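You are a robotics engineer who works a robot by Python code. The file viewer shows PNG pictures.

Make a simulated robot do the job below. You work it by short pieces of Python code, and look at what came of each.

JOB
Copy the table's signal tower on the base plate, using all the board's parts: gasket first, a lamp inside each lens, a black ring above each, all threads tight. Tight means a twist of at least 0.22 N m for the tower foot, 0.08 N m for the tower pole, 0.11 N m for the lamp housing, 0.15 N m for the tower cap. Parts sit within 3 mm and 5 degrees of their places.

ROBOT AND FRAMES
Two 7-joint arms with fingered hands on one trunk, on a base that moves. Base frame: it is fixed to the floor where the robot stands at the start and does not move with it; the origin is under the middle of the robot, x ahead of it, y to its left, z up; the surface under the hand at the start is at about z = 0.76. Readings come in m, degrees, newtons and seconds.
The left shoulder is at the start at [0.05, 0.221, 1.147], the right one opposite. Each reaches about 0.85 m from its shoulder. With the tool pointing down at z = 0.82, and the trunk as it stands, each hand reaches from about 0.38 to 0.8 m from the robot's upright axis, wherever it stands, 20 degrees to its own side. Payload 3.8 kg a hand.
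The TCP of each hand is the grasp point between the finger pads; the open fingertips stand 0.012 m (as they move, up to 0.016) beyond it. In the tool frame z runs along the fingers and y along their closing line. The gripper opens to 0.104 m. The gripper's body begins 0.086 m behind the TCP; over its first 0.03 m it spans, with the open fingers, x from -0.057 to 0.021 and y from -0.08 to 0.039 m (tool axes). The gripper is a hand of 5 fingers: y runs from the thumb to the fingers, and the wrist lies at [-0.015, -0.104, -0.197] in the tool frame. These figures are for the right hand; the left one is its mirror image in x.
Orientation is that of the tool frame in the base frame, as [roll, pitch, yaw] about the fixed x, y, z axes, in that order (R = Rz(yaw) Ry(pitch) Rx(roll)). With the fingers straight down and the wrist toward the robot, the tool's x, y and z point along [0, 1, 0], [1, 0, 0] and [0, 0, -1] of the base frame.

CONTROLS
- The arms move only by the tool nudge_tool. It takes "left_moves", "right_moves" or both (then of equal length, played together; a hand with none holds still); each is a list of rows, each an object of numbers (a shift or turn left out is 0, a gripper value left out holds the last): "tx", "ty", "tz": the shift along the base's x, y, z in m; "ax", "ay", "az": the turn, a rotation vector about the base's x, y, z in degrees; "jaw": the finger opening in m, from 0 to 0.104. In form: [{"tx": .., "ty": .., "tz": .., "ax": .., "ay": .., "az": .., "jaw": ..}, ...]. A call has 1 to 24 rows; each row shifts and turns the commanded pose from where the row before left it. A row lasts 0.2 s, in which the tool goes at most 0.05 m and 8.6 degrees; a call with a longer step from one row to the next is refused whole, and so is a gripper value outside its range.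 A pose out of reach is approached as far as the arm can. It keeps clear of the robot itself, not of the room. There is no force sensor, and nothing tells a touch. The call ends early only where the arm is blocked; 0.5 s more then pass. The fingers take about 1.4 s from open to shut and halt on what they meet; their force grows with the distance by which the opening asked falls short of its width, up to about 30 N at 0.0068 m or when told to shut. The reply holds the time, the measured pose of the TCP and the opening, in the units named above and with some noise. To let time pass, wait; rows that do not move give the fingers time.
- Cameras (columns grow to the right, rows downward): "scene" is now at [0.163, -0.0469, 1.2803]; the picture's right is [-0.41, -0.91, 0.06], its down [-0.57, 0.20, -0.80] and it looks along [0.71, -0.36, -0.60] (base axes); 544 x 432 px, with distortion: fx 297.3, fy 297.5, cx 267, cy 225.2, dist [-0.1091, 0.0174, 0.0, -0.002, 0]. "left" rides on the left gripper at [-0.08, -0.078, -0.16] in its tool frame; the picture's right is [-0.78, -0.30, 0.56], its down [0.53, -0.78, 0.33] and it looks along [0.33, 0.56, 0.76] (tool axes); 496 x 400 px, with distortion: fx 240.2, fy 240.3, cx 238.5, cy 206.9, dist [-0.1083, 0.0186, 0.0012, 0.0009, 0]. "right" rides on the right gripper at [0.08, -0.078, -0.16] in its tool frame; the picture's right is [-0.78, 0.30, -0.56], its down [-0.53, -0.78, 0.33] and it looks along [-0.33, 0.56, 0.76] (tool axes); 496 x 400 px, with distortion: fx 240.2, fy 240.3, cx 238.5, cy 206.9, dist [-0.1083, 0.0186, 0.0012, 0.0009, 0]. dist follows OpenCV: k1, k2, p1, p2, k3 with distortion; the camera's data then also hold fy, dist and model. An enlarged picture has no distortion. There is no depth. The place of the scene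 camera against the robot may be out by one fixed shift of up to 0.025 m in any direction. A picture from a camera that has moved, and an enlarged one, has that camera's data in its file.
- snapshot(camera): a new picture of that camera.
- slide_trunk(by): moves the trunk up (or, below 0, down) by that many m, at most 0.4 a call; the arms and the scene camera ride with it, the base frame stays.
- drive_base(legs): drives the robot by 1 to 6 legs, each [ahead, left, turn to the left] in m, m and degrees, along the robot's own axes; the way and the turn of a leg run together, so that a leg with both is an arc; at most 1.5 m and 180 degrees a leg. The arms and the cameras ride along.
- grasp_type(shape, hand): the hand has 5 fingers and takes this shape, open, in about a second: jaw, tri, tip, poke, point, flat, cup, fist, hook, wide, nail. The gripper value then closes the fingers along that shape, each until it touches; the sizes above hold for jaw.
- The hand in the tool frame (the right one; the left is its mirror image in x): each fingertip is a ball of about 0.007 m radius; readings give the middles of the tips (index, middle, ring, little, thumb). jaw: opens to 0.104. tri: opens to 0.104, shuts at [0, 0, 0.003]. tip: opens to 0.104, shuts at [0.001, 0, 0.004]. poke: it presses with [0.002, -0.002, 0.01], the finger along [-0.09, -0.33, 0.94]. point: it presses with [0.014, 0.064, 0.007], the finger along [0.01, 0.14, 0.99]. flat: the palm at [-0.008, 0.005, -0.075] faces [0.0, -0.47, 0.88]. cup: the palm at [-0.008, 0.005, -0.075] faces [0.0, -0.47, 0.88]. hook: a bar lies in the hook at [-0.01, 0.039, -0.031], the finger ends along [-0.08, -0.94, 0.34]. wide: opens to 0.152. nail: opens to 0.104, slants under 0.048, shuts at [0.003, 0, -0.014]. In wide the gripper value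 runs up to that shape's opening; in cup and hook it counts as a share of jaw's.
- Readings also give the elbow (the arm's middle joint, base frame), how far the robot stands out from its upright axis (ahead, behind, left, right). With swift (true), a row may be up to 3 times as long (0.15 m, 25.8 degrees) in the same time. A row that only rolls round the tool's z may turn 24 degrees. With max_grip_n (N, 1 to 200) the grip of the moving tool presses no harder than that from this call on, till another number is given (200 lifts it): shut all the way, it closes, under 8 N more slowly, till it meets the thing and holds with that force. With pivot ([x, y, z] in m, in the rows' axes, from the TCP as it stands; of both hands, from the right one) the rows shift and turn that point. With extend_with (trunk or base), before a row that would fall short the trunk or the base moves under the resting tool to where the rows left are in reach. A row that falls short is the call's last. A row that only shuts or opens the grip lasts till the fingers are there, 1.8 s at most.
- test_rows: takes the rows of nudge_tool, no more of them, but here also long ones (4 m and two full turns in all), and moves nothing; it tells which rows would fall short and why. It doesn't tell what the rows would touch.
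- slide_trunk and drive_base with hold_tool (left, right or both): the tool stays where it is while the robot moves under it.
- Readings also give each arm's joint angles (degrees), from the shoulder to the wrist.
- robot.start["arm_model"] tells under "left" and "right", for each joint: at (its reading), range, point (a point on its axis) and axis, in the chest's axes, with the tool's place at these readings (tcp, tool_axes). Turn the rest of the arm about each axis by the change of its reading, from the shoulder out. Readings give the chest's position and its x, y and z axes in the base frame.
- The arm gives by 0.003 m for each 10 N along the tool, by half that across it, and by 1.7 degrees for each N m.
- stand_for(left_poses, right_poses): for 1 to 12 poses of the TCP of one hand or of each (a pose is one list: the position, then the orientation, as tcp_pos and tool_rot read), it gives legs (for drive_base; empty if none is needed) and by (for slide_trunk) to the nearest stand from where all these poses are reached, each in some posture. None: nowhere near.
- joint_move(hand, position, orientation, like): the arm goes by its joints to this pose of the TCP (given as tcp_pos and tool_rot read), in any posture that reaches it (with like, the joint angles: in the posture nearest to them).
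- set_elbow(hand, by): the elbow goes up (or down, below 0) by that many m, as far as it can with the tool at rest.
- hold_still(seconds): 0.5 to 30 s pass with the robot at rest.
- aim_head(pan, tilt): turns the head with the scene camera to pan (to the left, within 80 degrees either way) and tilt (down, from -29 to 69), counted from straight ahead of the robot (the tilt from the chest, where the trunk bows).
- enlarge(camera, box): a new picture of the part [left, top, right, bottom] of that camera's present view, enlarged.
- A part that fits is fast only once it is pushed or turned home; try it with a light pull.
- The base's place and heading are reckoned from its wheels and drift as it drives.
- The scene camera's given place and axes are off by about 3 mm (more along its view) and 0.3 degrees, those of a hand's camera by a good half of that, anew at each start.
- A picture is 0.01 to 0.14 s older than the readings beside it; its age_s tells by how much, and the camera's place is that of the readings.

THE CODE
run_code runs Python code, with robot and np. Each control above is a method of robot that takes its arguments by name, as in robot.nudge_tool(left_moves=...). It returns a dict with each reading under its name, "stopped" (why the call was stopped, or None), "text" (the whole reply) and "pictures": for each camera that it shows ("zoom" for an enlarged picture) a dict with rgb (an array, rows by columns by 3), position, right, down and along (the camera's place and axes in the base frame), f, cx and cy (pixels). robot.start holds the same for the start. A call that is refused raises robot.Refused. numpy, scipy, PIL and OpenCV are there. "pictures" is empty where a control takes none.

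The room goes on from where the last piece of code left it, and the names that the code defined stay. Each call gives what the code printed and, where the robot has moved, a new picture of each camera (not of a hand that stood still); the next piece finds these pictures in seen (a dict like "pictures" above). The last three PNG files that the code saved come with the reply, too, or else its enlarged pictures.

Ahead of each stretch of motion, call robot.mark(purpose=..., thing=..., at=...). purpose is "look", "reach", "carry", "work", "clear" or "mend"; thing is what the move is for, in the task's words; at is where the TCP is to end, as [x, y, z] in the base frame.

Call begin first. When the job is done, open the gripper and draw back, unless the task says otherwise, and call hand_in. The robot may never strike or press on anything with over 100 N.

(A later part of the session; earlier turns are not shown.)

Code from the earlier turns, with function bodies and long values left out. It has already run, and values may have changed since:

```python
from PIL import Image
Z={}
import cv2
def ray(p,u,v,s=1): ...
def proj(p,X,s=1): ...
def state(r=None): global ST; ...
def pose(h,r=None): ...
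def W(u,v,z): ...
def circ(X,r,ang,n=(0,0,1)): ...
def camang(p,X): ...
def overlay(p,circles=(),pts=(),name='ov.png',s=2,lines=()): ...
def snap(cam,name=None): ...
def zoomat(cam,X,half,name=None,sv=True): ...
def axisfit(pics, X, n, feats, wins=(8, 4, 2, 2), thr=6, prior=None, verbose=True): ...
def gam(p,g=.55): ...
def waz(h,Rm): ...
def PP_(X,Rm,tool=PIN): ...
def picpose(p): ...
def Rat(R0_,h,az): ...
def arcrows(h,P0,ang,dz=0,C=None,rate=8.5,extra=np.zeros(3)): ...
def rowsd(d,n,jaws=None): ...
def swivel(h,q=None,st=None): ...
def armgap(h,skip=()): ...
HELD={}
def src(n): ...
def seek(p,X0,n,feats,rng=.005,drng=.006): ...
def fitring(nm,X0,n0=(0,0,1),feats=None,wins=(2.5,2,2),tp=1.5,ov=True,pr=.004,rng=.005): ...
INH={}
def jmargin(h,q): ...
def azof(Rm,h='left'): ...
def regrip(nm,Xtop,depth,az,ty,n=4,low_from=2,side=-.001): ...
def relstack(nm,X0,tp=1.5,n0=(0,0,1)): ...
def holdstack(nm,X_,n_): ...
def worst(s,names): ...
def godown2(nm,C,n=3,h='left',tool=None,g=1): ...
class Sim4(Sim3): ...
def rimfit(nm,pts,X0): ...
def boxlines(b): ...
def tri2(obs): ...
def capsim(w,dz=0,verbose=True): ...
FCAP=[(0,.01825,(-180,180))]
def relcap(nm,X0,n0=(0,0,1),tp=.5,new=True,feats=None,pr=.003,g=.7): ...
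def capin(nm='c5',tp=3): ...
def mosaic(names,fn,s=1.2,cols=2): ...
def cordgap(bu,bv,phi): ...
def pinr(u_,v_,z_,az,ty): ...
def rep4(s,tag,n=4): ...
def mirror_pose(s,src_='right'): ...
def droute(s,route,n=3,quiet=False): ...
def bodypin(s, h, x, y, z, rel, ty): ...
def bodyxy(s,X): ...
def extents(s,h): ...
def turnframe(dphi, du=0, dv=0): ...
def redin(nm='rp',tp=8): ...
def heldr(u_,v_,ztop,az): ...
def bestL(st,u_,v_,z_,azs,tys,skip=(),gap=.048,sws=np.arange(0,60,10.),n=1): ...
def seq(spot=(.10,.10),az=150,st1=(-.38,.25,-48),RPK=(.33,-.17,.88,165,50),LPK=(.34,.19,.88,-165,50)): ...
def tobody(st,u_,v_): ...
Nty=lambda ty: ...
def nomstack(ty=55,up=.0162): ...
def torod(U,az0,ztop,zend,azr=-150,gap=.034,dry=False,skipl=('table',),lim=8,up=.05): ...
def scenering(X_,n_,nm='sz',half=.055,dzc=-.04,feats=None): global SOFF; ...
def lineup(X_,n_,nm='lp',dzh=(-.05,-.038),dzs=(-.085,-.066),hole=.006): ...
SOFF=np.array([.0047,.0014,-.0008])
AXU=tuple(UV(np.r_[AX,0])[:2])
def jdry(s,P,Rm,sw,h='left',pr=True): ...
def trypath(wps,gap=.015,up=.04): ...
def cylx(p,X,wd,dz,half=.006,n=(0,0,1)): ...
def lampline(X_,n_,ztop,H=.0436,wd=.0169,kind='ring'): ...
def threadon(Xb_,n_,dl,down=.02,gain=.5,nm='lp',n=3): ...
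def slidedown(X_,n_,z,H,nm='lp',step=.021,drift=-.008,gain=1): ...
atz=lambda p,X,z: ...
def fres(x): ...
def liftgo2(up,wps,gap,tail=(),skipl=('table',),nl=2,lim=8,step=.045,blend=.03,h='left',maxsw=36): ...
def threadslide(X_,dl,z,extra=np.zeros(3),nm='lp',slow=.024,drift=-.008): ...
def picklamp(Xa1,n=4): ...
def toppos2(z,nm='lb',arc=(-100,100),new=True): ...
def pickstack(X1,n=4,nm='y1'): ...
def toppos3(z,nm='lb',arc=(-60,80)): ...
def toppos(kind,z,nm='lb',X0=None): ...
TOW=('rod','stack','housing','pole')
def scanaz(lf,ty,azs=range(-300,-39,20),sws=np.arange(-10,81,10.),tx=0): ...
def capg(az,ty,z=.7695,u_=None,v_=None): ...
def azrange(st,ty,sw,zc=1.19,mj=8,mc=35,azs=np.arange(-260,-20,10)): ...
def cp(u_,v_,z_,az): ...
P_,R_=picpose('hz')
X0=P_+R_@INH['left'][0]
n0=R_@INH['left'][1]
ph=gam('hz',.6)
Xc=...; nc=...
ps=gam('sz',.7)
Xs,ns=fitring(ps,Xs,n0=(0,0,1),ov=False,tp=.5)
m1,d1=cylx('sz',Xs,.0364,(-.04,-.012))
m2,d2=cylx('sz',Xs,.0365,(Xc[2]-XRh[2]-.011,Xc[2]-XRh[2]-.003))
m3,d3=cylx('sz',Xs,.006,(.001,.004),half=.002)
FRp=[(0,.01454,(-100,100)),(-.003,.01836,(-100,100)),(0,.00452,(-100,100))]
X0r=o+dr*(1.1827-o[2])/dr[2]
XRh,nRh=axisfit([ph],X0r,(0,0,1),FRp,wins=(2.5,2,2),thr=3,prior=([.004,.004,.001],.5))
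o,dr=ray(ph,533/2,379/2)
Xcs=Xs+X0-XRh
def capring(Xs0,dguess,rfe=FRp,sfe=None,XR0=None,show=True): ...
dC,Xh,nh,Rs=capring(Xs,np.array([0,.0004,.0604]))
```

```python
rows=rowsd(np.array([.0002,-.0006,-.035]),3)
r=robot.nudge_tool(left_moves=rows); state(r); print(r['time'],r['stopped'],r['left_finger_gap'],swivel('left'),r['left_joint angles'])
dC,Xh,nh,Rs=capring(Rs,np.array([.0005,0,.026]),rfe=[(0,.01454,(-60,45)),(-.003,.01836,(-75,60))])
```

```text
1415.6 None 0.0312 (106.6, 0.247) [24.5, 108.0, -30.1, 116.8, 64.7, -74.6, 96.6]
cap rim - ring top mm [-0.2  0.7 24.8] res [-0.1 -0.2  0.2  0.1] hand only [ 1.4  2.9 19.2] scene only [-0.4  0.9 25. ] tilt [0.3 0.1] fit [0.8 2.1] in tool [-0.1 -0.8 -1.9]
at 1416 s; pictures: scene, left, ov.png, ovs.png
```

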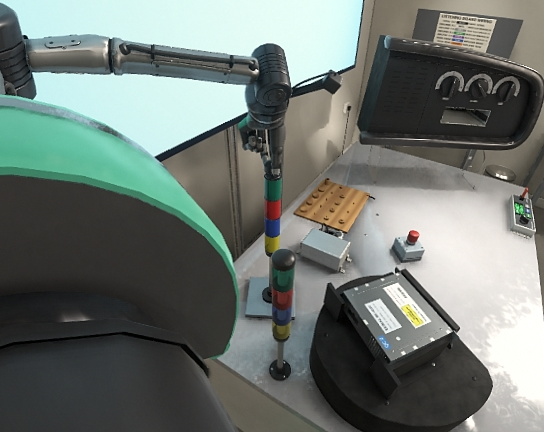

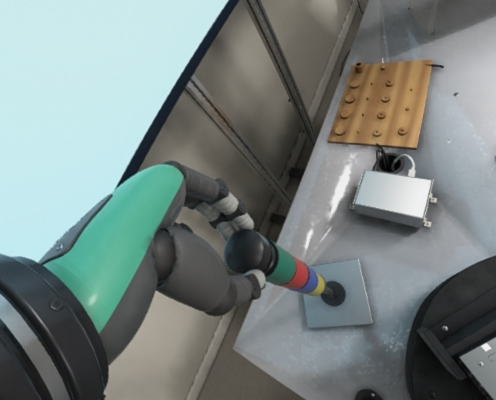

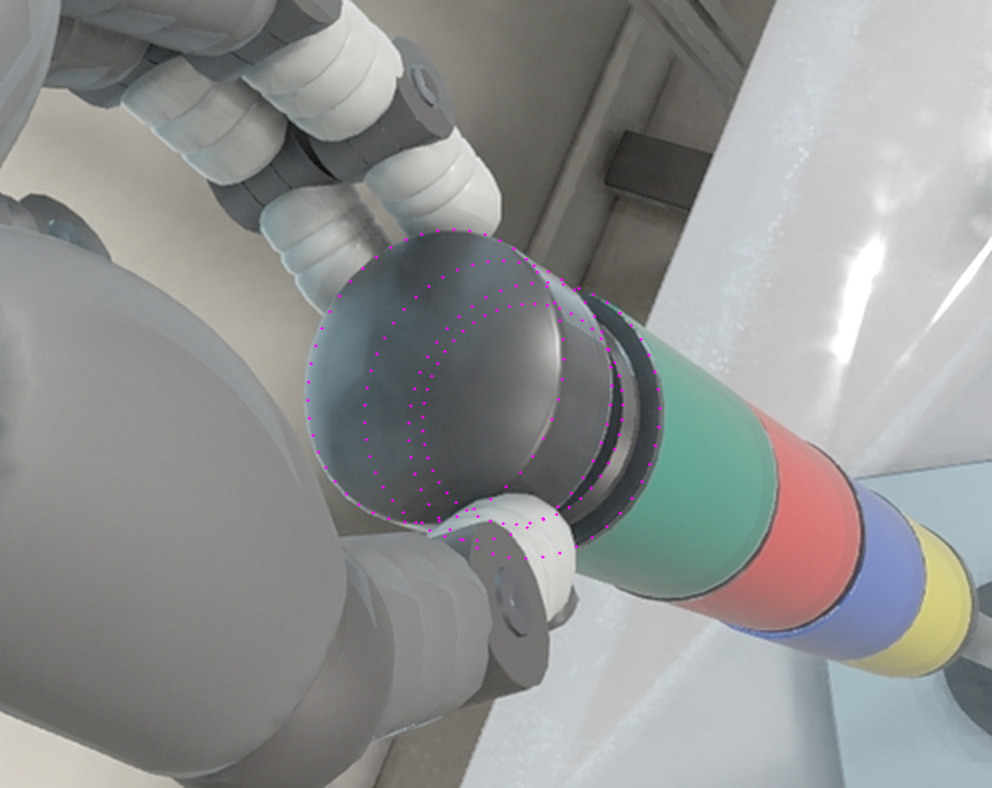

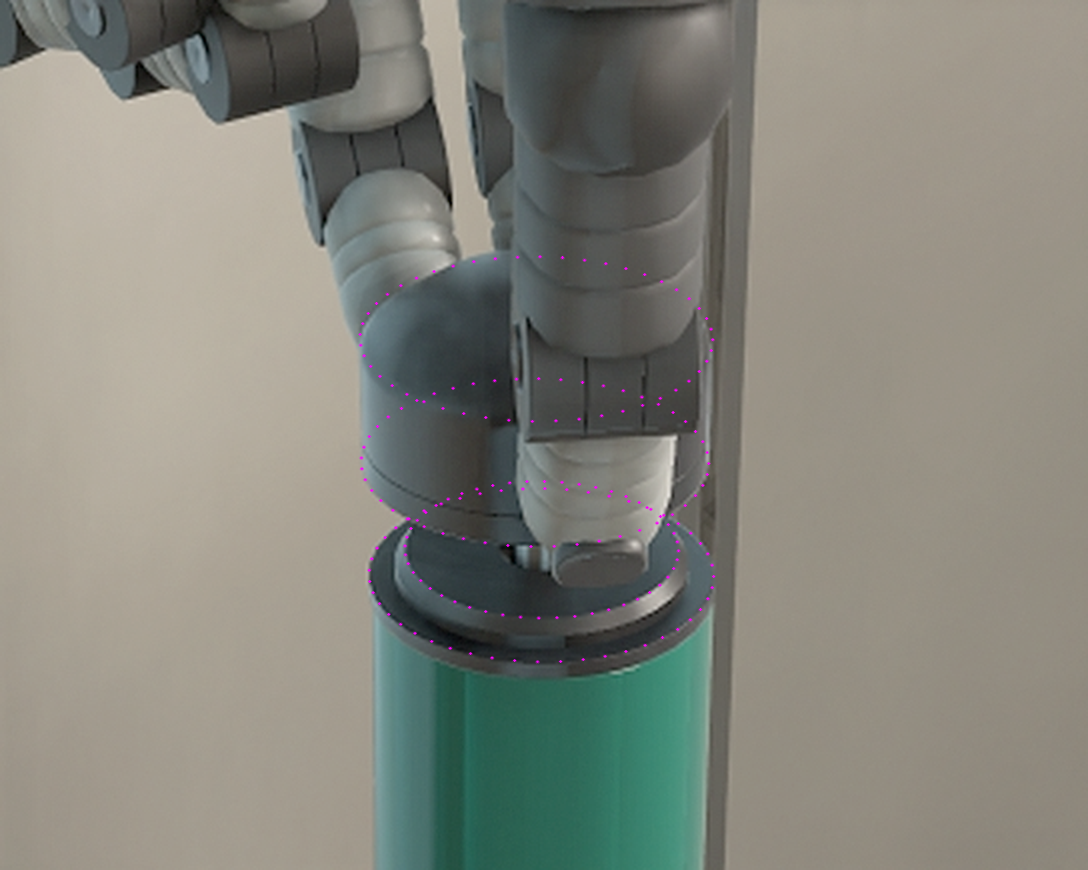

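```python
rows=[dict(tx=.0006,ty=-.0009,tz=-.001)]+rowsd(np.array([0,0,-.0078]),3)
r=robot.nudge_tool(left_moves=rows); state(r); print(r['time'],r['stopped'],r['left_finger_gap'],r['left_tcp_pos'])
def capgap(Rs,dguess,name='ovs.png',cfe=None,half=.03):
    zoomat('scene',Rs+[0,0,.003],half,'sz',sv=False); ps=gam('sz',.6)
    sfe=[(-.0052,.01836,(-85,85))]; Rn,_=axisfit([ps],Rs,(0,0,1),sfe,wins=(4,2.5,2),thr=3,prior=([.0006,.002,.002],.1),verbose=False)
    overlay(ps,circles=[(Rn-[0,0,.0052],.01836),(Rn+dguess,.01825),(Rn+dguess-[0,0,.0143],.01825)],name=name); print('ring',((Rn-Rs)*1e3).round(1)); return Rn
Rn=capgap(Rs,np.array([.0004,-.0001,.016]))
Xc,nc=capin('c6',tp=1)
```

```text
1416.7 None 0.0312 [0.5934, -0.0878, 1.1942]
ring [-0.1 -0.2  0.9]
axisfit [0.2346 0.1879 1.1974] tilt(u,v) deg [-0.6 -1.1] n 68 mad px 0.29
rim in tool [ 0.3 -1.  -2. ] axis [-0.065  0.008 -0.998] | nominal pinch: up -5.4 side 0.7 along -0.5 | tips up [-6.  -5.1] side [8.4 1. ] gap 0.0312 t 1416.7
at 1417 s; pictures: scene, left, ovs.png, ov.png
```

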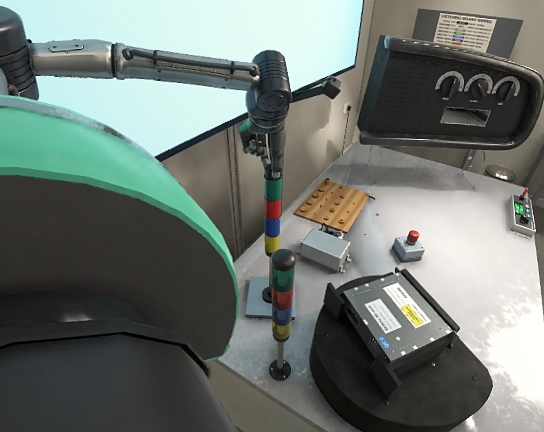

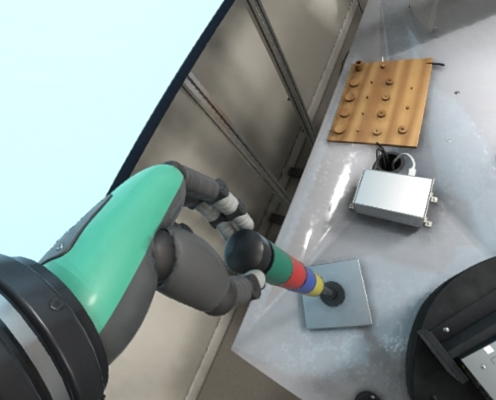

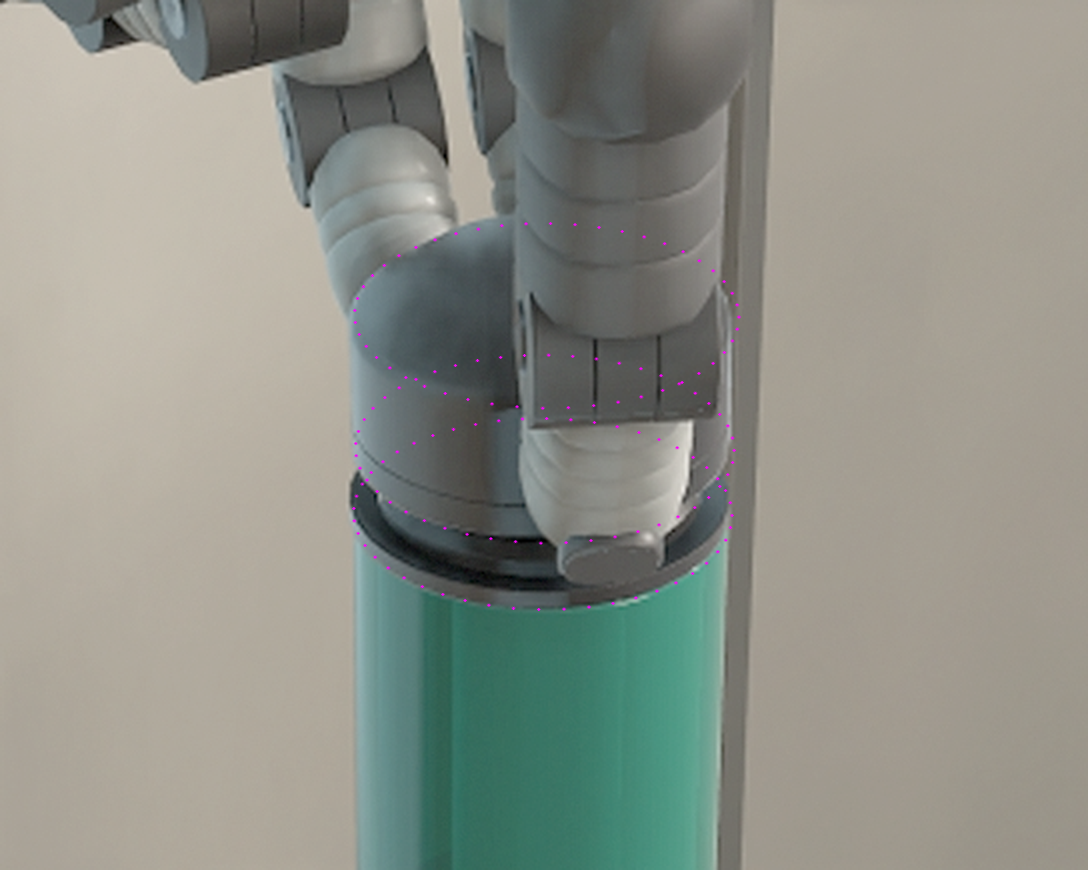

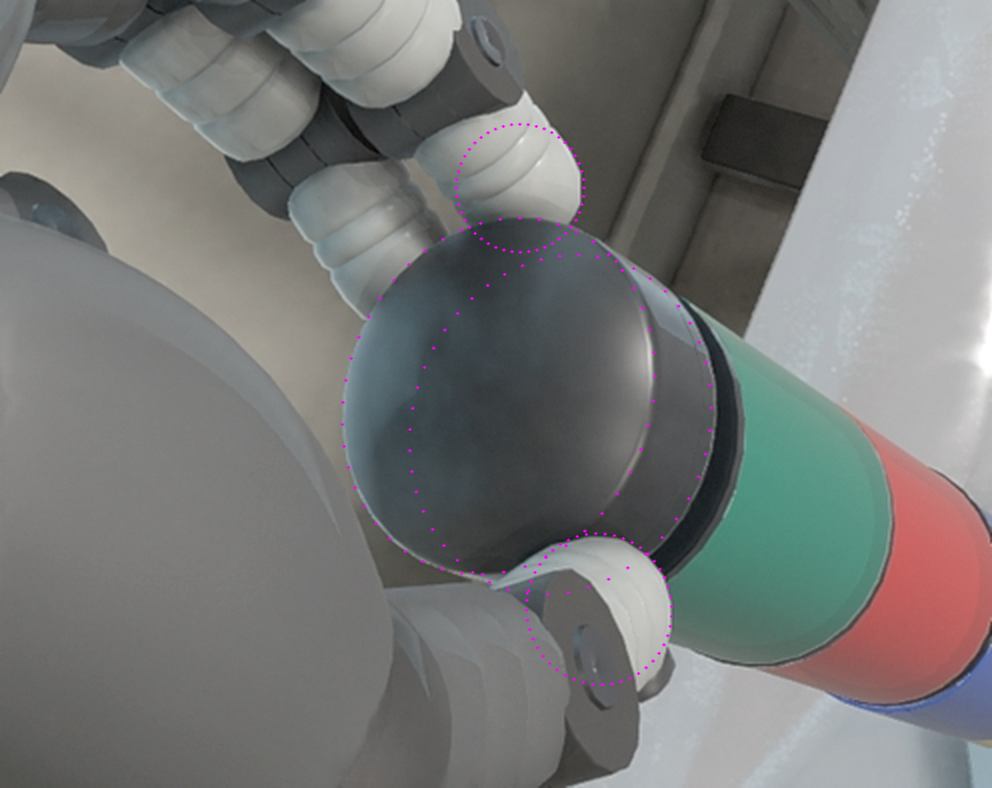

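```python
from scipy.ndimage import map_coordinates
LT=Rn-[0,0,.0052]
def gapprof(angs=(-60,-45,-30,-15,0,15,30,45,60),plot=True,name='ovs.png',half=.026):
    # unrolled view of the joint between lens top and cap, from the scene camera
    global LT
    zoomat('scene',LT+[0,0,.008],half,'sz',sv=False); ps=gam('sz',.6)
    L,_=axisfit([ps],seek(ps,LT,(0,0,1),[(0,.0183,(-85,85))],.0012,.0001),(0,0,1),[(0,.0183,(-85,85))],wins=(2.5,2,2),thr=6,prior=([.0003,.002,.002],.1),verbose=False)
    zs=np.arange(-.003,.02,.00005); an=camang(ps,L)+np.radians(np.arange(-80,81,.5)); U=[]
    for z in zs:
        q=proj(ps,circ(L+[0,0,z],.01825,an)); U.append(np.stack([map_coordinates(ps['rgb'][...,k].astype(float),[q[:,1],q[:,0]],order=1) for k in range(3)],-1))
    U=np.array(U)[::-1].astype(np.uint8); im=cv2.resize(U,None,fx=3,fy=1.5,interpolation=cv2.INTER_CUBIC).copy()
    for k in range(-2,20):
        y=int((zs[-1]-k*.001)/.00005*1.5); cv2.line(im,(0,y),(14,y),(255,255,0),1); cv2.putText(im,str(k),(16,y+4),0,.4,(255,255,0),1)
    Image.fromarray(im).save(name); print('lens top shift',((L-LT)*1e3).round(2)); return L,U,zs
L0,U0,zs=gapprof(name='g0.png'); h0=Z['c6']
r=robot.nudge_tool(left_moves=rowsd(np.array([0,0,-.002]),2)); state(r); print(r['time'],r['stopped'],r['left_finger_gap'],r['left_tcp_pos'])
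L1,U1,zs=gapprof(name='g1.png'); Xc,nc=capin('c7',tp=1)
```

```text
lens top shift [0.01 0.46 0.02]
1417.2 None 0.0312 [0.5937, -0.0879, 1.1938]
lens top shift [ 0.03 -0.18  0.14]
axisfit [0.2356 0.1876 1.1942] tilt(u,v) deg [0.  0.3] n 60 mad px 0.28
rim in tool [ 0.7 -0.4 -0.7] axis [-0.091 -0.004 -0.996] | nominal pinch: up -4.1 side 1.1 along -1.1 | tips up [-4.8 -3.5] side [8.9 1.4] gap 0.0312 t 1417.2
at 1417 s; pictures: scene, g0.png, g1.png, ov.png
```

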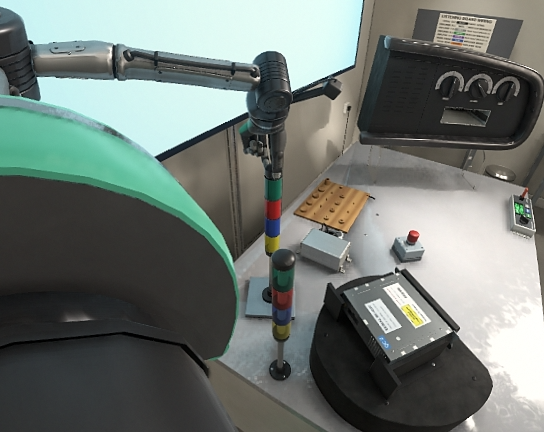

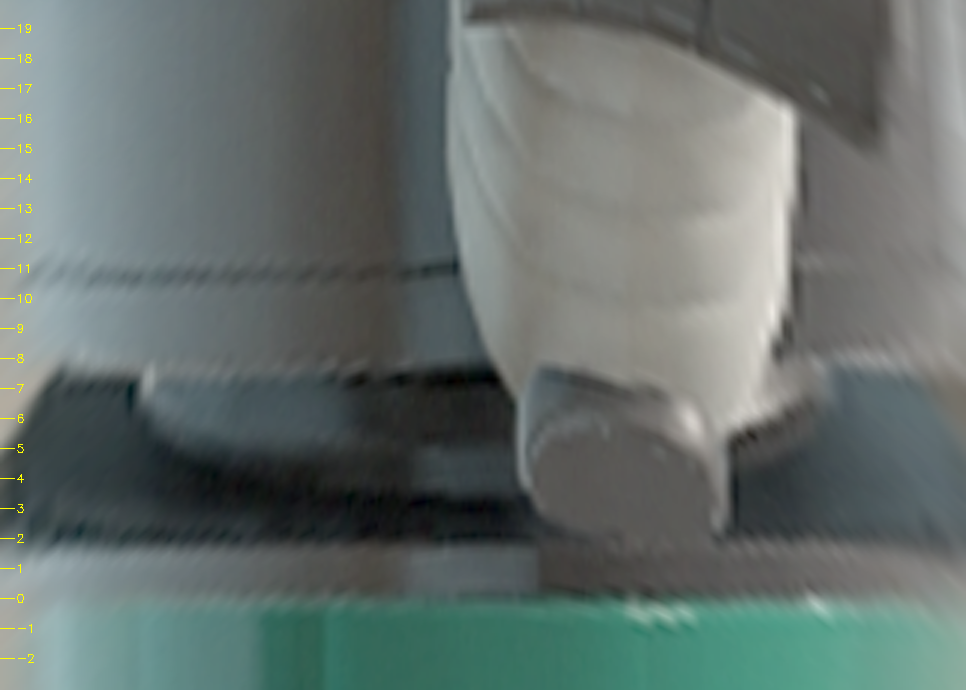

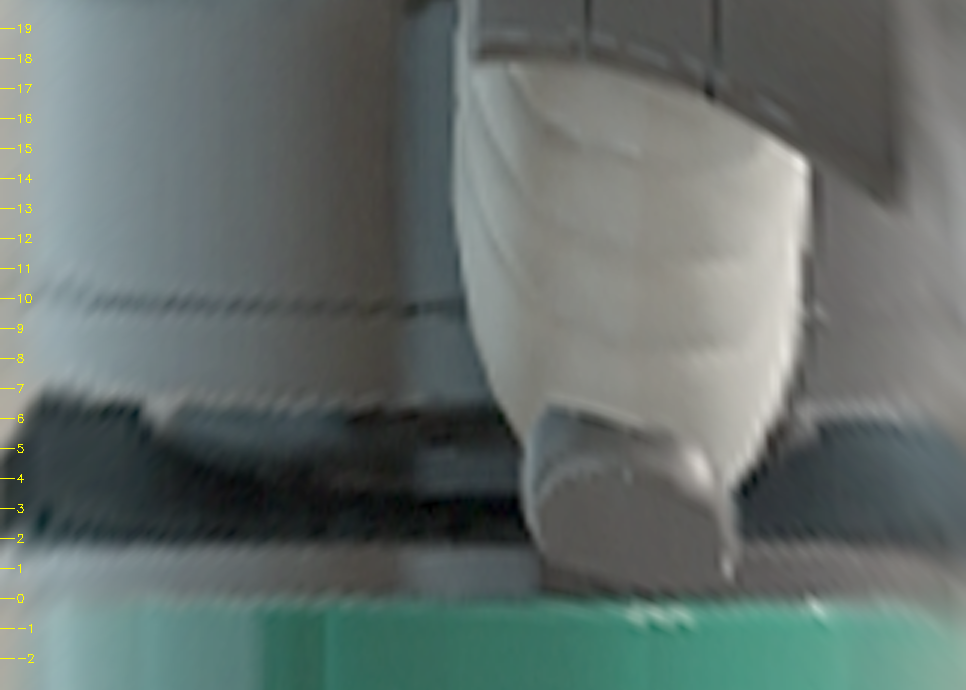

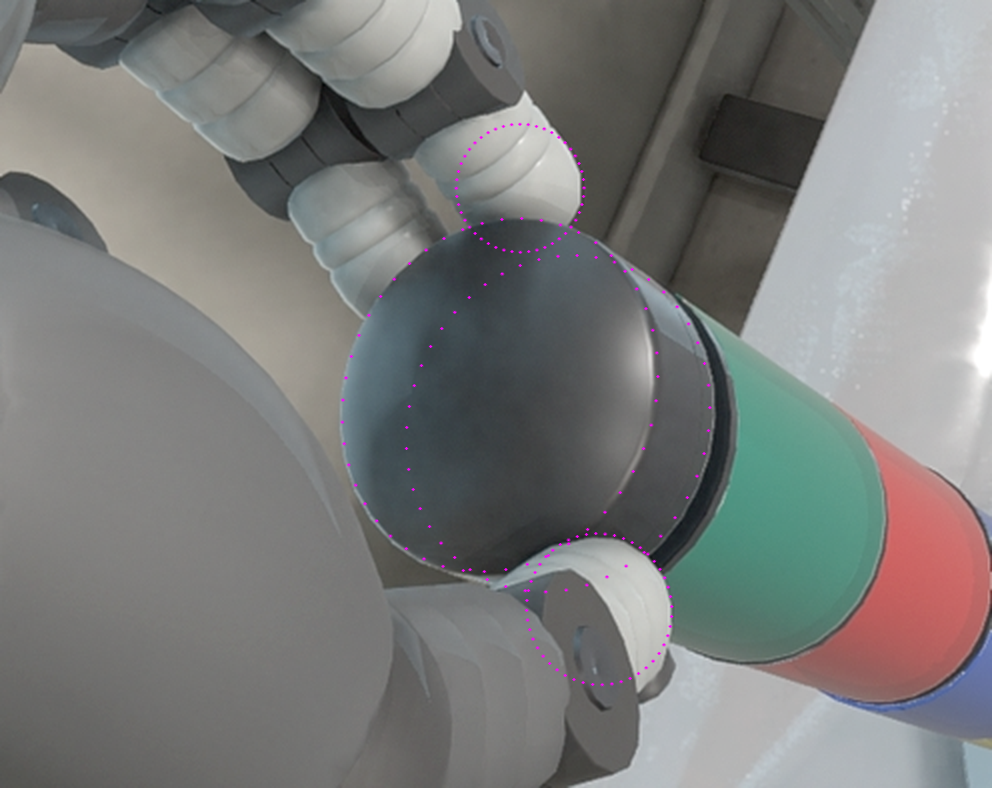

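```python
robot.mark(purpose='work',thing='tower cap',at=[round(float(x),3) for x in pose('left')[0]])
plate0=zoomat('scene',W(*AXU,.775)+SOFF,.11,'pl0',sv=False)
def stroke(ang,dz=None,extra=np.zeros(3),N=None,rate=8.5):
    P_,R_=picpose(snap('left')); C_=P_+R_@np.array([.0003,-.0008,-.001]); dz=-ang/360*.0015 if dz is None else dz
    kw=arcrows('left',P_,-ang,dz=dz,C=C_,extra=np.array(extra,float),rate=rate)
    if N: kw['max_grip_n']=N
    r=robot.nudge_tool(**kw); state(r); P2,R2=picpose(snap('left')); C2=P2+R2@np.array([.0003,-.0008,-.001])
    print('t',r['time'],r['stopped'],'az %.1f'%waz('left',R2),'centre moved',((C2-C_)*1e3).round(1),'at',C2.round(4),'gap',r['left_finger_gap'],'sw',swivel('left')[0],'jm',jmargin('left',np.array(r['left_joint angles'])).min().round(0),armgap('left')[0]); return r
r=stroke(66)
L1,U1,zs=gapprof(name='g1.png'); Xc,nc=capin('c7',tp=1)
```

```text
t 1419.4 None az -143.8 centre moved [-1.3 -0.9  0.6] at [ 0.5934 -0.0887  1.1951] gap 0.0312 sw 108.5 jm 35.0 (62.3, 'screen', 'elbow')
lens top shift [-0.36 -0.64 -0.28]
axisfit [0.2352 0.1892 1.1949] tilt(u,v) deg [-0.8 -0.5] n 64 mad px 0.23
rim in tool [ 0.8 -0.7 -0.8] axis [-0.086 -0.01  -0.996] | nominal pinch: up -4.2 side 1.2 along -0.8 | tips up [-5.1 -3.5] side [9.  1.5] gap 0.0312 t 1419.4
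at 1419 s; pictures: scene, left, g1.png, ov.png
```

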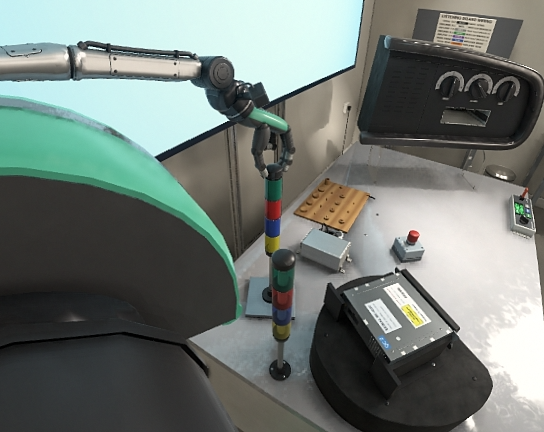

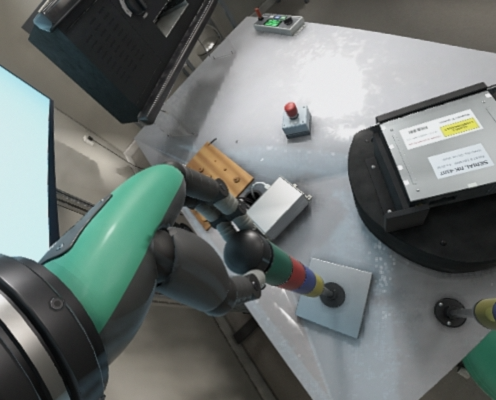

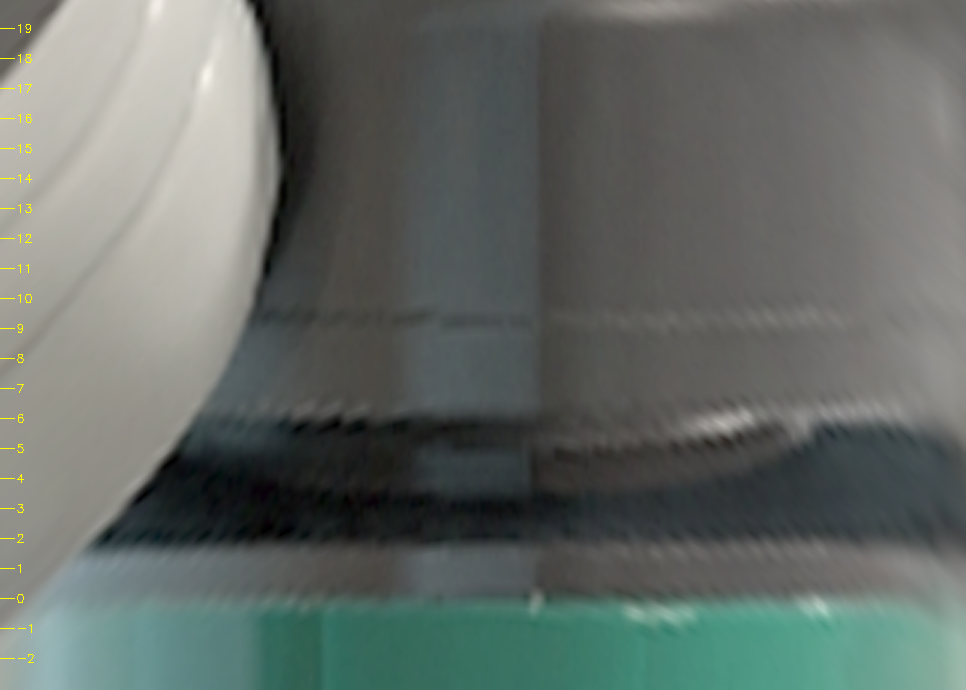

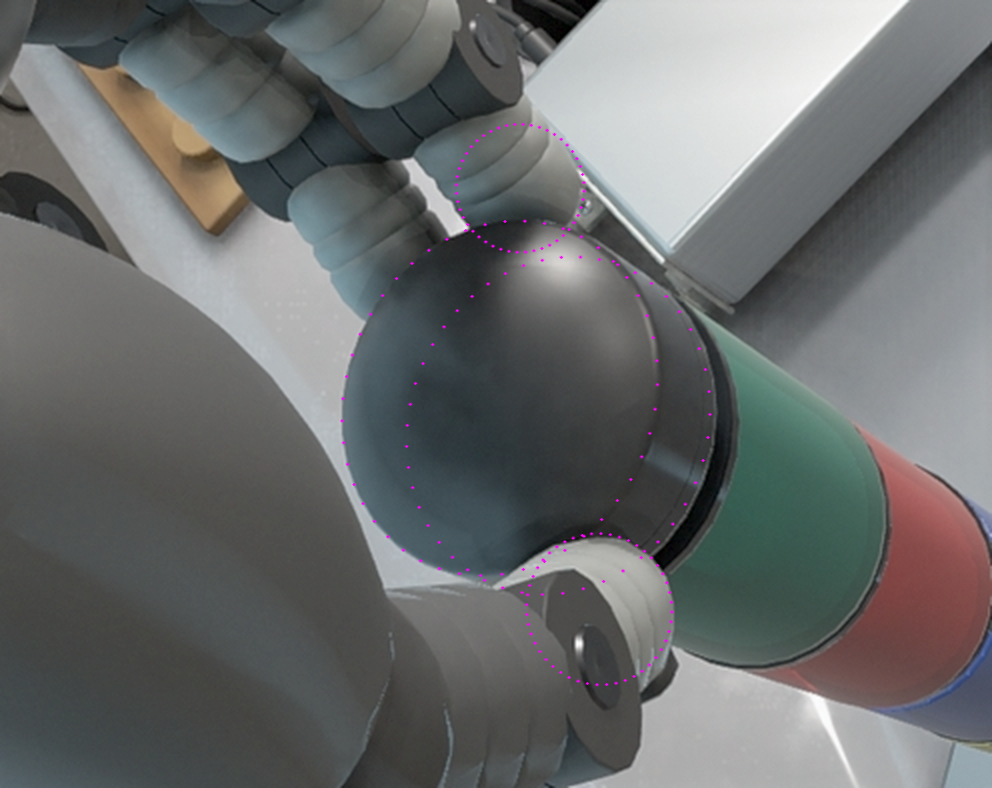

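```python
P_,R_=pose('left'); C_=P_+R_@np.array([.0003,-.0008,-.001]); TC=np.array([.0003,-.0008,-.001])
s=Sim4(held={},gap=.045,shape='tri',skip=TOW)
for a in list(range(-130,-39,10))+list(range(-60,-281,-20)):
    s.arms('t',blend=.001,left=[PP_(C_,Rat(R_,'left',a),TC)]); L=sorted((v[0],k[0],v[1]) for k,v in s.worst.items() if k[0]!='self' and k[1]=='l'); m=jmargin('left',s.q['left'])
    print(a,'sw',swivel('left',s.q['left'],s.st)[0],s.q['left'].round(0),'jm %d q%d'%(m.min(),m.argmin()+1),L[:2],'self',s.worst[('self','l')][0],'err %.4f'%s.err); s.worst={}; s.err=0
```

```text
-130 sw 104.0 [ 48. 108. -57.  98. 121. -48. -25.] jm 39 q2 [(57.9, 'screen', 'elbow'), (176.9, 'model', 'thumb')] self 276.0 err 0.0000
-120 sw 100.9 [ 50. 104. -57.  93. 125. -55. -38.] jm 38 q5 [(57.6, 'screen', 'elbow'), (185.5, 'model', 'tip')] self 281.9 err 0.0000
-110 sw 97.6 [ 51. 100. -56.  88. 127. -63. -49.] jm 36 q5 [(58.5, 'screen', 'elbow'), (188.2, 'model', 'tip')] self 285.2 err 0.0000
-100 sw 93.9 [ 52.  96. -54.  82. 128. -71. -58.] jm 36 q5 [(62.3, 'screen', 'elbow'), (181.8, 'model', 'index')] self 287.5 err 0.0002
-90 sw 89.4 [ 53.  91. -52.  76. 126. -80. -66.] jm 34 q6 [(68.4, 'screen', 'elbow'), (175.1, 'model', 'index')] self 287.5 err 0.0002
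-80 sw 84.4 [ 56.  85. -51.  71. 123. -89. -74.] jm 25 q6 [(77.3, 'screen', 'elbow'), (168.9, 'model', 'index')] self 284.4 err 0.0002
-70 sw 79.4 [ 59.  80. -50.  65. 119. -98. -82.] jm 16 q6 [(89.1, 'screen', 'elbow'), (163.7, 'model', 'index')] self 278.9 err 0.0000
-60 sw 75.1 [  62.   75.  -50.   60.  115. -106.  -90.] jm 8 q6 [(103.3, 'screen', 'elbow'), (159.2, 'model', 'index')] self 271.9 err 0.0000
-50 sw 71.9 [  66.   71.  -50.   55.  110. -113.  -99.] jm 1 q6 [(118.7, 'screen', 'elbow'), (155.7, 'model', 'index')] self 265.1 err 0.0000
-40 sw 81.3 [  81.   69.  -74.   51.  115. -115. -110.] jm 0 q6 [(124.2, 'screen', 'cam'), (153.2, 'model', 'index')] self 262.0 err 0.0001
-60 sw 83.5 [  78.   77.  -72.   60.  122. -103.  -92.] jm 12 q6 [(111.7, 'screen', 'elbow'), (153.8, 'model', 'index')] self 263.6 err 0.0000
-80 sw 87.1 [ 76.  86. -73.  70. 125. -88. -75.] jm 27 q6 [(85.5, 'screen', 'elbow'), (160.4, 'model', 'index')] self 275.8 err 0.0000
-100 sw 90.7 [ 74.  95. -74.  82. 125. -73. -57.] jm 39 q5 [(66.2, 'screen', 'elbow'), (170.8, 'model', 'index')] self 285.7 err 0.0000
-120 sw 93.6 [ 73. 102. -75.  93. 118. -59. -35.] jm 45 q2 [(54.9, 'screen', 'elbow'), (183.9, 'model', 'index')] self 286.9 err 0.0000
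-140 sw 96.3 [ 69. 107. -73. 103. 104. -49.  -6.] jm 40 q2 [(53.1, 'screen', 'elbow'), (178.1, 'model', 'thumb')] self 282.9 err 0.0000
-160 sw 98.3 [ 65. 109. -70. 111.  84. -48.  29.] jm 32 q4 [(53.7, 'screen', 'elbow'), (167.0, 'model', 'thumb')] self 280.3 err 0.0000
-180 sw 97.8 [ 64. 107. -67. 116.  67. -58.  60.] jm 27 q4 [(54.4, 'screen', 'elbow'), (158.9, 'model', 'thumb')] self 280.2 err 0.0000
-200 sw 95.3 [ 63. 102. -65. 117.  58. -74.  83.] jm 26 q4 [(54.2, 'screen', 'elbow'), (155.1, 'model', 'thumb')] self 282.6 err 0.0000
-220 sw 91.4 [ 63.  94. -63. 115.  54. -92. 101.] jm 23 q6 [(57.5, 'screen', 'elbow'), (155.0, 'model', 'thumb')] self 287.0 err 0.0002
-240 sw 87.0 [  64.   86.  -62.  109.   54. -107.  117.] jm 7 q6 [(69.8, 'screen', 'elbow'), (157.4, 'model', 'thumb')] self 284.5 err 0.0002
-260 sw 90.4 [  96.   79.  -95.  100.   62. -115.  135.] jm 0 q6 [(88.8, 'screen', 'elbow'), (160.7, 'model', 'wrist')] self 276.5 err 0.0002
-280 sw 101.2 [ 118.   71. -123.   89.   78. -115.  153.] jm 0 q6 [(109.4, 'screen', 'elbow'), (158.9, 'model', 'little')] self 264.1 err 0.0002
at 1419 s; pictures: none, as the robot has not moved
```

```python
r=stroke(75)
L1,U1,zs=gapprof(name='g1.png'); Xc,nc=capin('c7',tp=1)
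```

```text
t 1421.8 None az -69.1 centre moved [ 1.5  0.2 -0.8] at [ 0.5949 -0.0885  1.1943] gap 0.031 sw 78.0 jm 16.0 (101.6, 'screen', 'elbow')
lens top shift [ 0.06 -0.7  -0.09]
axisfit [0.2354 0.1878 1.1954] tilt(u,v) deg [-0.2 -1.1] n 70 mad px 0.15
rim in tool [-0.6 -1.6 -2.1] axis [-0.091 -0.018 -0.996] | nominal pinch: up -5.6 side -0.1 along 0.1 | tips up [-6.6 -4.7] side [7.7 0.2] gap 0.031 t 1421.8
at 1422 s; pictures: scene, left, g1.png, ov.png
```

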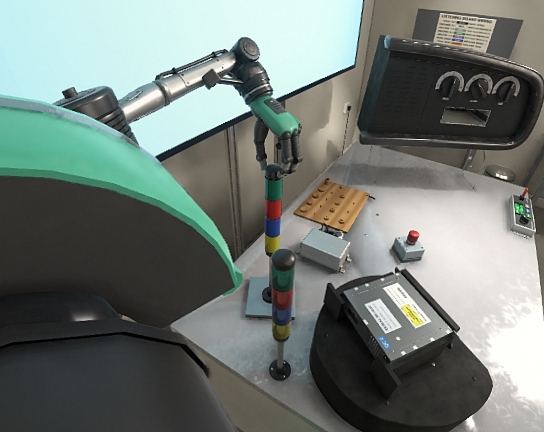

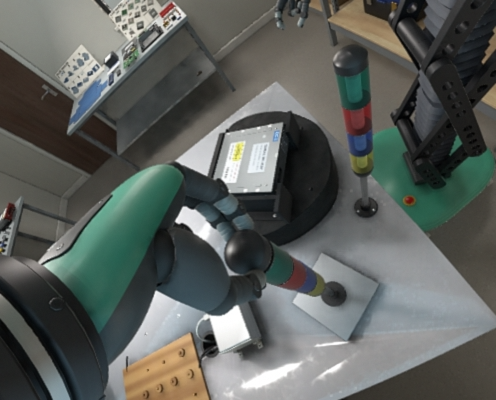

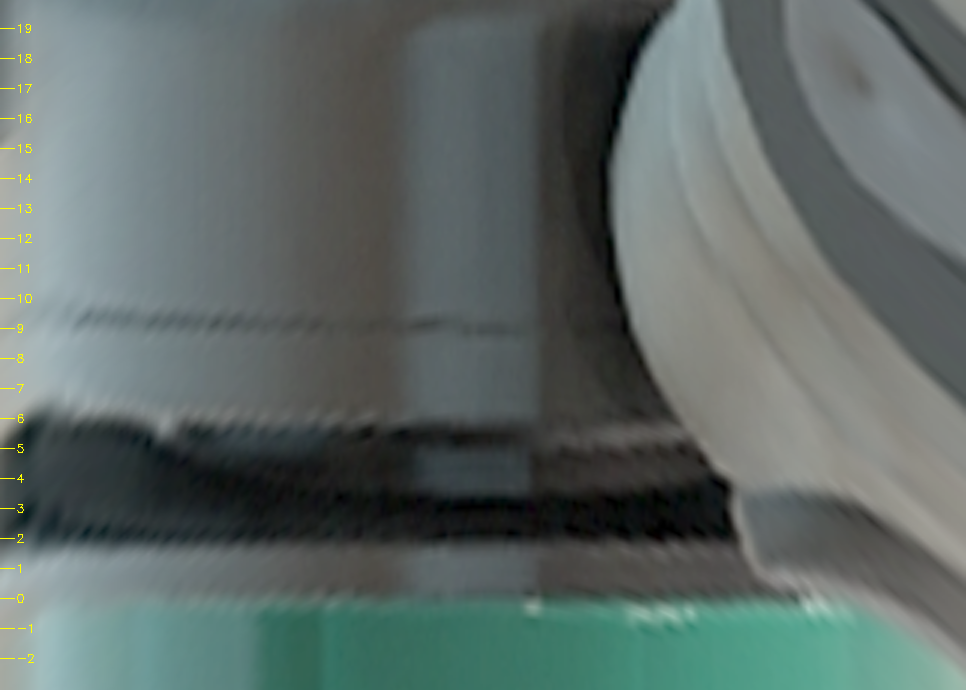

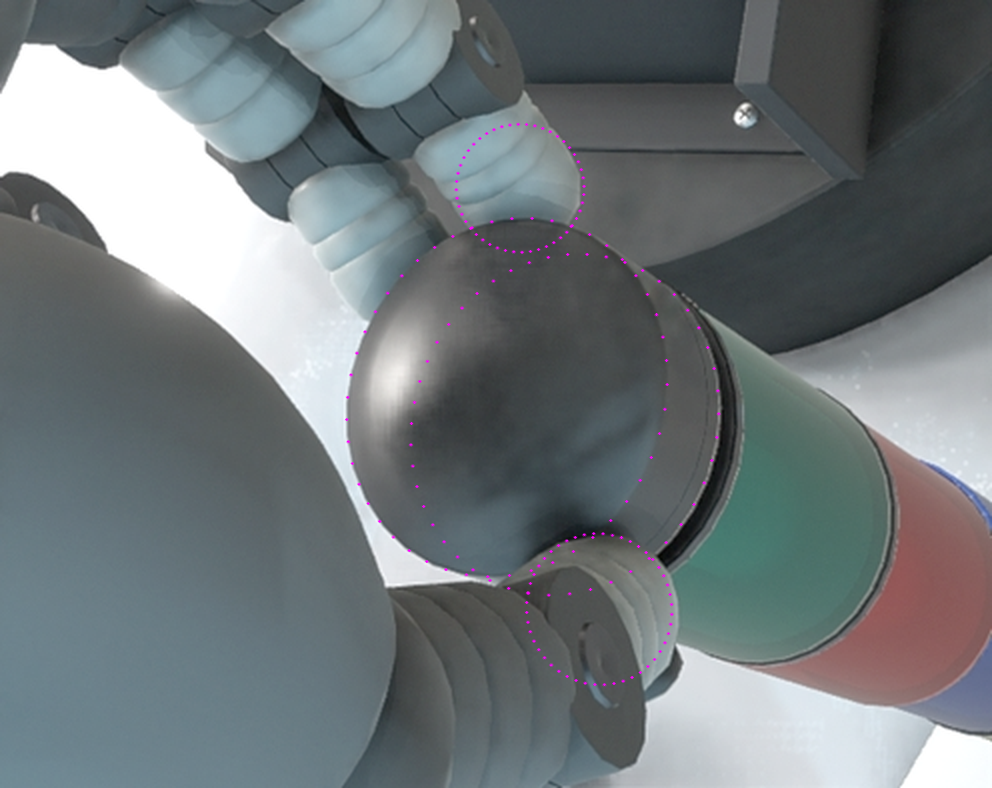

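```python
HELD.pop('left',None); AXC=np.array([.5943,-.0883])
def back(to=-227,jaw=.046,extra=np.zeros(3),pic='cb'):
    P_,R_=picpose(snap('left')); C_=P_+R_@TC; a=waz('left',R_); a=a-360 if a>0 else a
    rows=[dict(jaw=jaw)]+arcrows('left',P_,a-to,C=C_,extra=np.array(extra,float))['left_moves']
    r=robot.nudge_tool(left_moves=rows); state(r); P2,R2=picpose(snap('left')); C2=P2+R2@TC
    print('t',r['time'],r['stopped'],'az %.1f'%(waz('left',R2)%360-360),'centre moved',((C2-C_)*1e3).round(1),'at',C2.round(4),'gap',r['left_finger_gap'],'sw',swivel('left')[0],'jm',jmargin('left',np.array(r['left_joint angles'])).min().round(0),armgap('left')[0])
    return capin(pic,tp=.5)
Xc,nc=back()
L1,U1,zs=gapprof(name='g1.png')
```

```text
t 1427.4 None az -226.5 centre moved [ 0.7 -0.6 -1.5] at [ 0.5956 -0.0891  1.1928] gap 0.0455 sw 98.3 jm 24.0 (75.7, 'screen', 'elbow')
axisfit [0.2351 0.1903 1.1947] tilt(u,v) deg [-0.3  0.8] n 61 mad px 0.20
rim in tool [ 1.3 -3.  -3. ] axis [-0.092 -0.011 -0.996] | nominal pinch: up -6.4 side 1.9 along 1.5 | tips up [-6.6 -5.4] side [11.2  2.7] gap 0.0455 t 1427.4
lens top shift [-0.48  0.08 -0.43]
at 1427 s; pictures: scene, left, ov.png, g1.png
```

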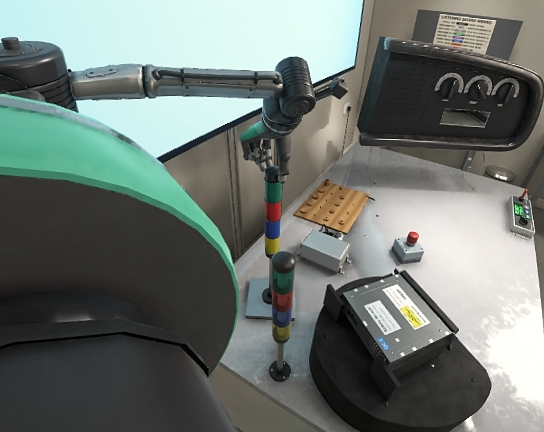

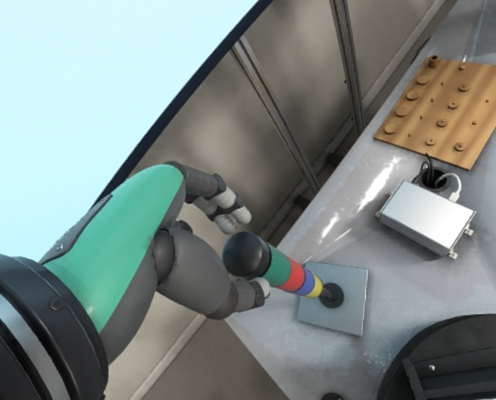

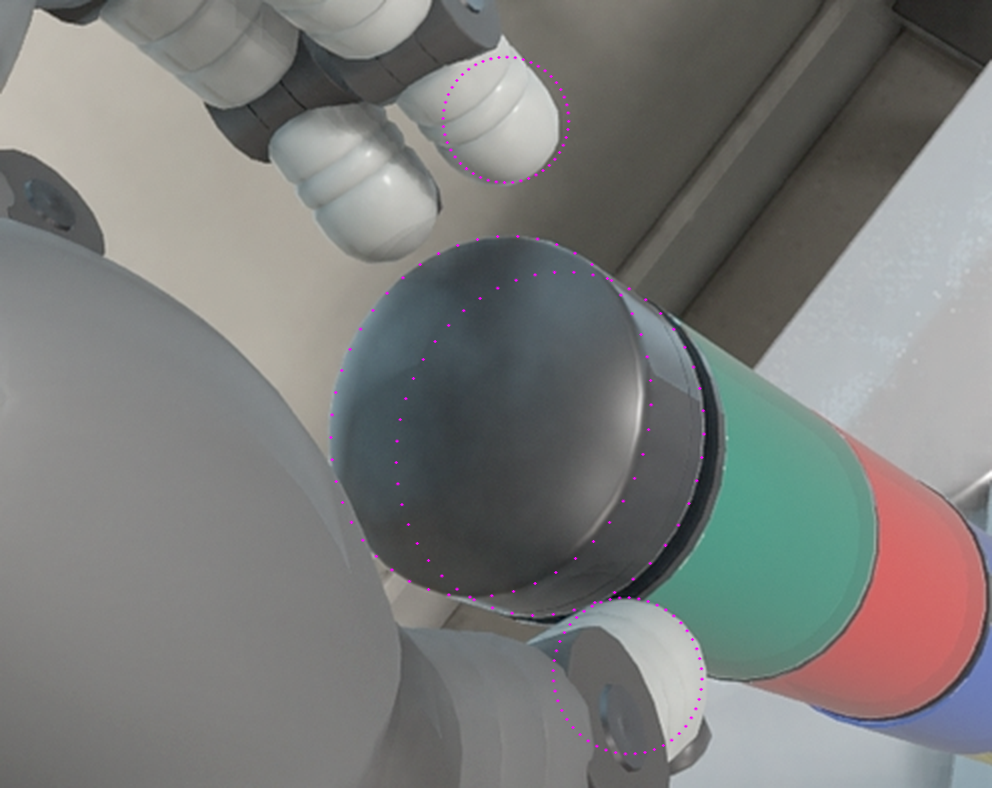

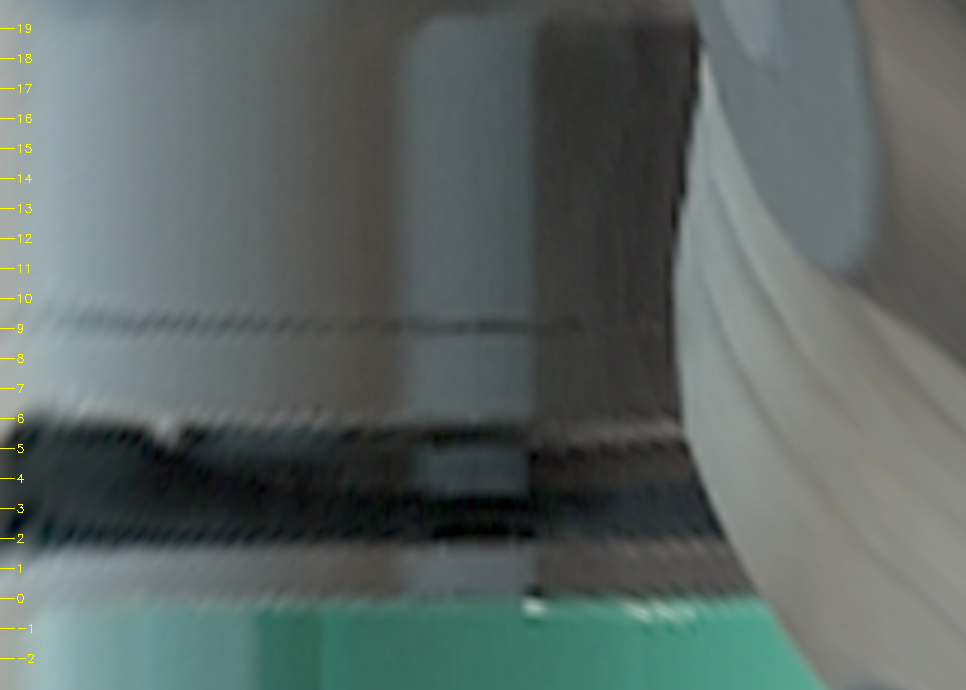

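```python
TURN=141; ZC=1.1945-.00055
def grip_turn(ang,N=3,pic='cb',g=.8,extra=np.zeros(3),up=0.):
    global TURN,ZC
    P_,R_=picpose(pic); C_=P_+R_@TC; d1=Xc-C_; d2=np.r_[AXC,ZC]-C_; d=(d1+d2)/2*g+[0,0,up]; print('vision',(d1*1e3).round(1),'readings',(d2*1e3).round(1))
    rows=[dict(tx=float(d[0]),ty=float(d[1]),tz=float(d[2]),jaw=.04),dict(jaw=0.),dict()]+(arcrows('left',P_+d,-ang,dz=-ang/360*.0015,C=C_+d,extra=np.array(extra,float))['left_moves'] if ang else [])
    r=robot.nudge_tool(left_moves=rows,max_grip_n=N); state(r); P2,R2=picpose(snap('left')); C2=P2+R2@TC; TURN+=ang; ZC-=ang/360*.0015
    print('t',r['time'],r['stopped'],'TURN',TURN,'az %.1f'%(waz('left',R2)%360-360),'centre off',((C2-np.r_[AXC,ZC])*1e3).round(1),'gap',r['left_finger_gap'],'sw',swivel('left')[0],'jm',jmargin('left',np.array(r['left_joint angles'])).min().round(0),armgap('left')[0])
    return r
r=grip_turn(158)
L1,U1,zs=gapprof(name='g1.png'); Xc,nc=capin('c7',tp=.5)
```

```text
vision [-2.5 -0.2  1.9] readings [-1.3  0.8  1.2]
t 1433.0 None TURN 299 az -68.9 centre off [-0.9  0.   1.4] gap 0.0305 sw 78.5 jm 16.0 (100.4, 'screen', 'elbow')
lens top shift [-0.54 -0.67 -0.76]
axisfit [0.2348 0.1889 1.1953] tilt(u,v) deg [-0.5 -1. ] n 70 mad px 0.16
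rim in tool [ 0.3 -1.2 -1.6] axis [-0.095 -0.012 -0.995] | nominal pinch: up -5.1 side 0.8 along -0.3 | tips up [-5.7 -4.4] side [9.3 1.8] gap 0.0305 t 1433.0
at 1433 s; pictures: scene, left, g1.png, ov.png
```

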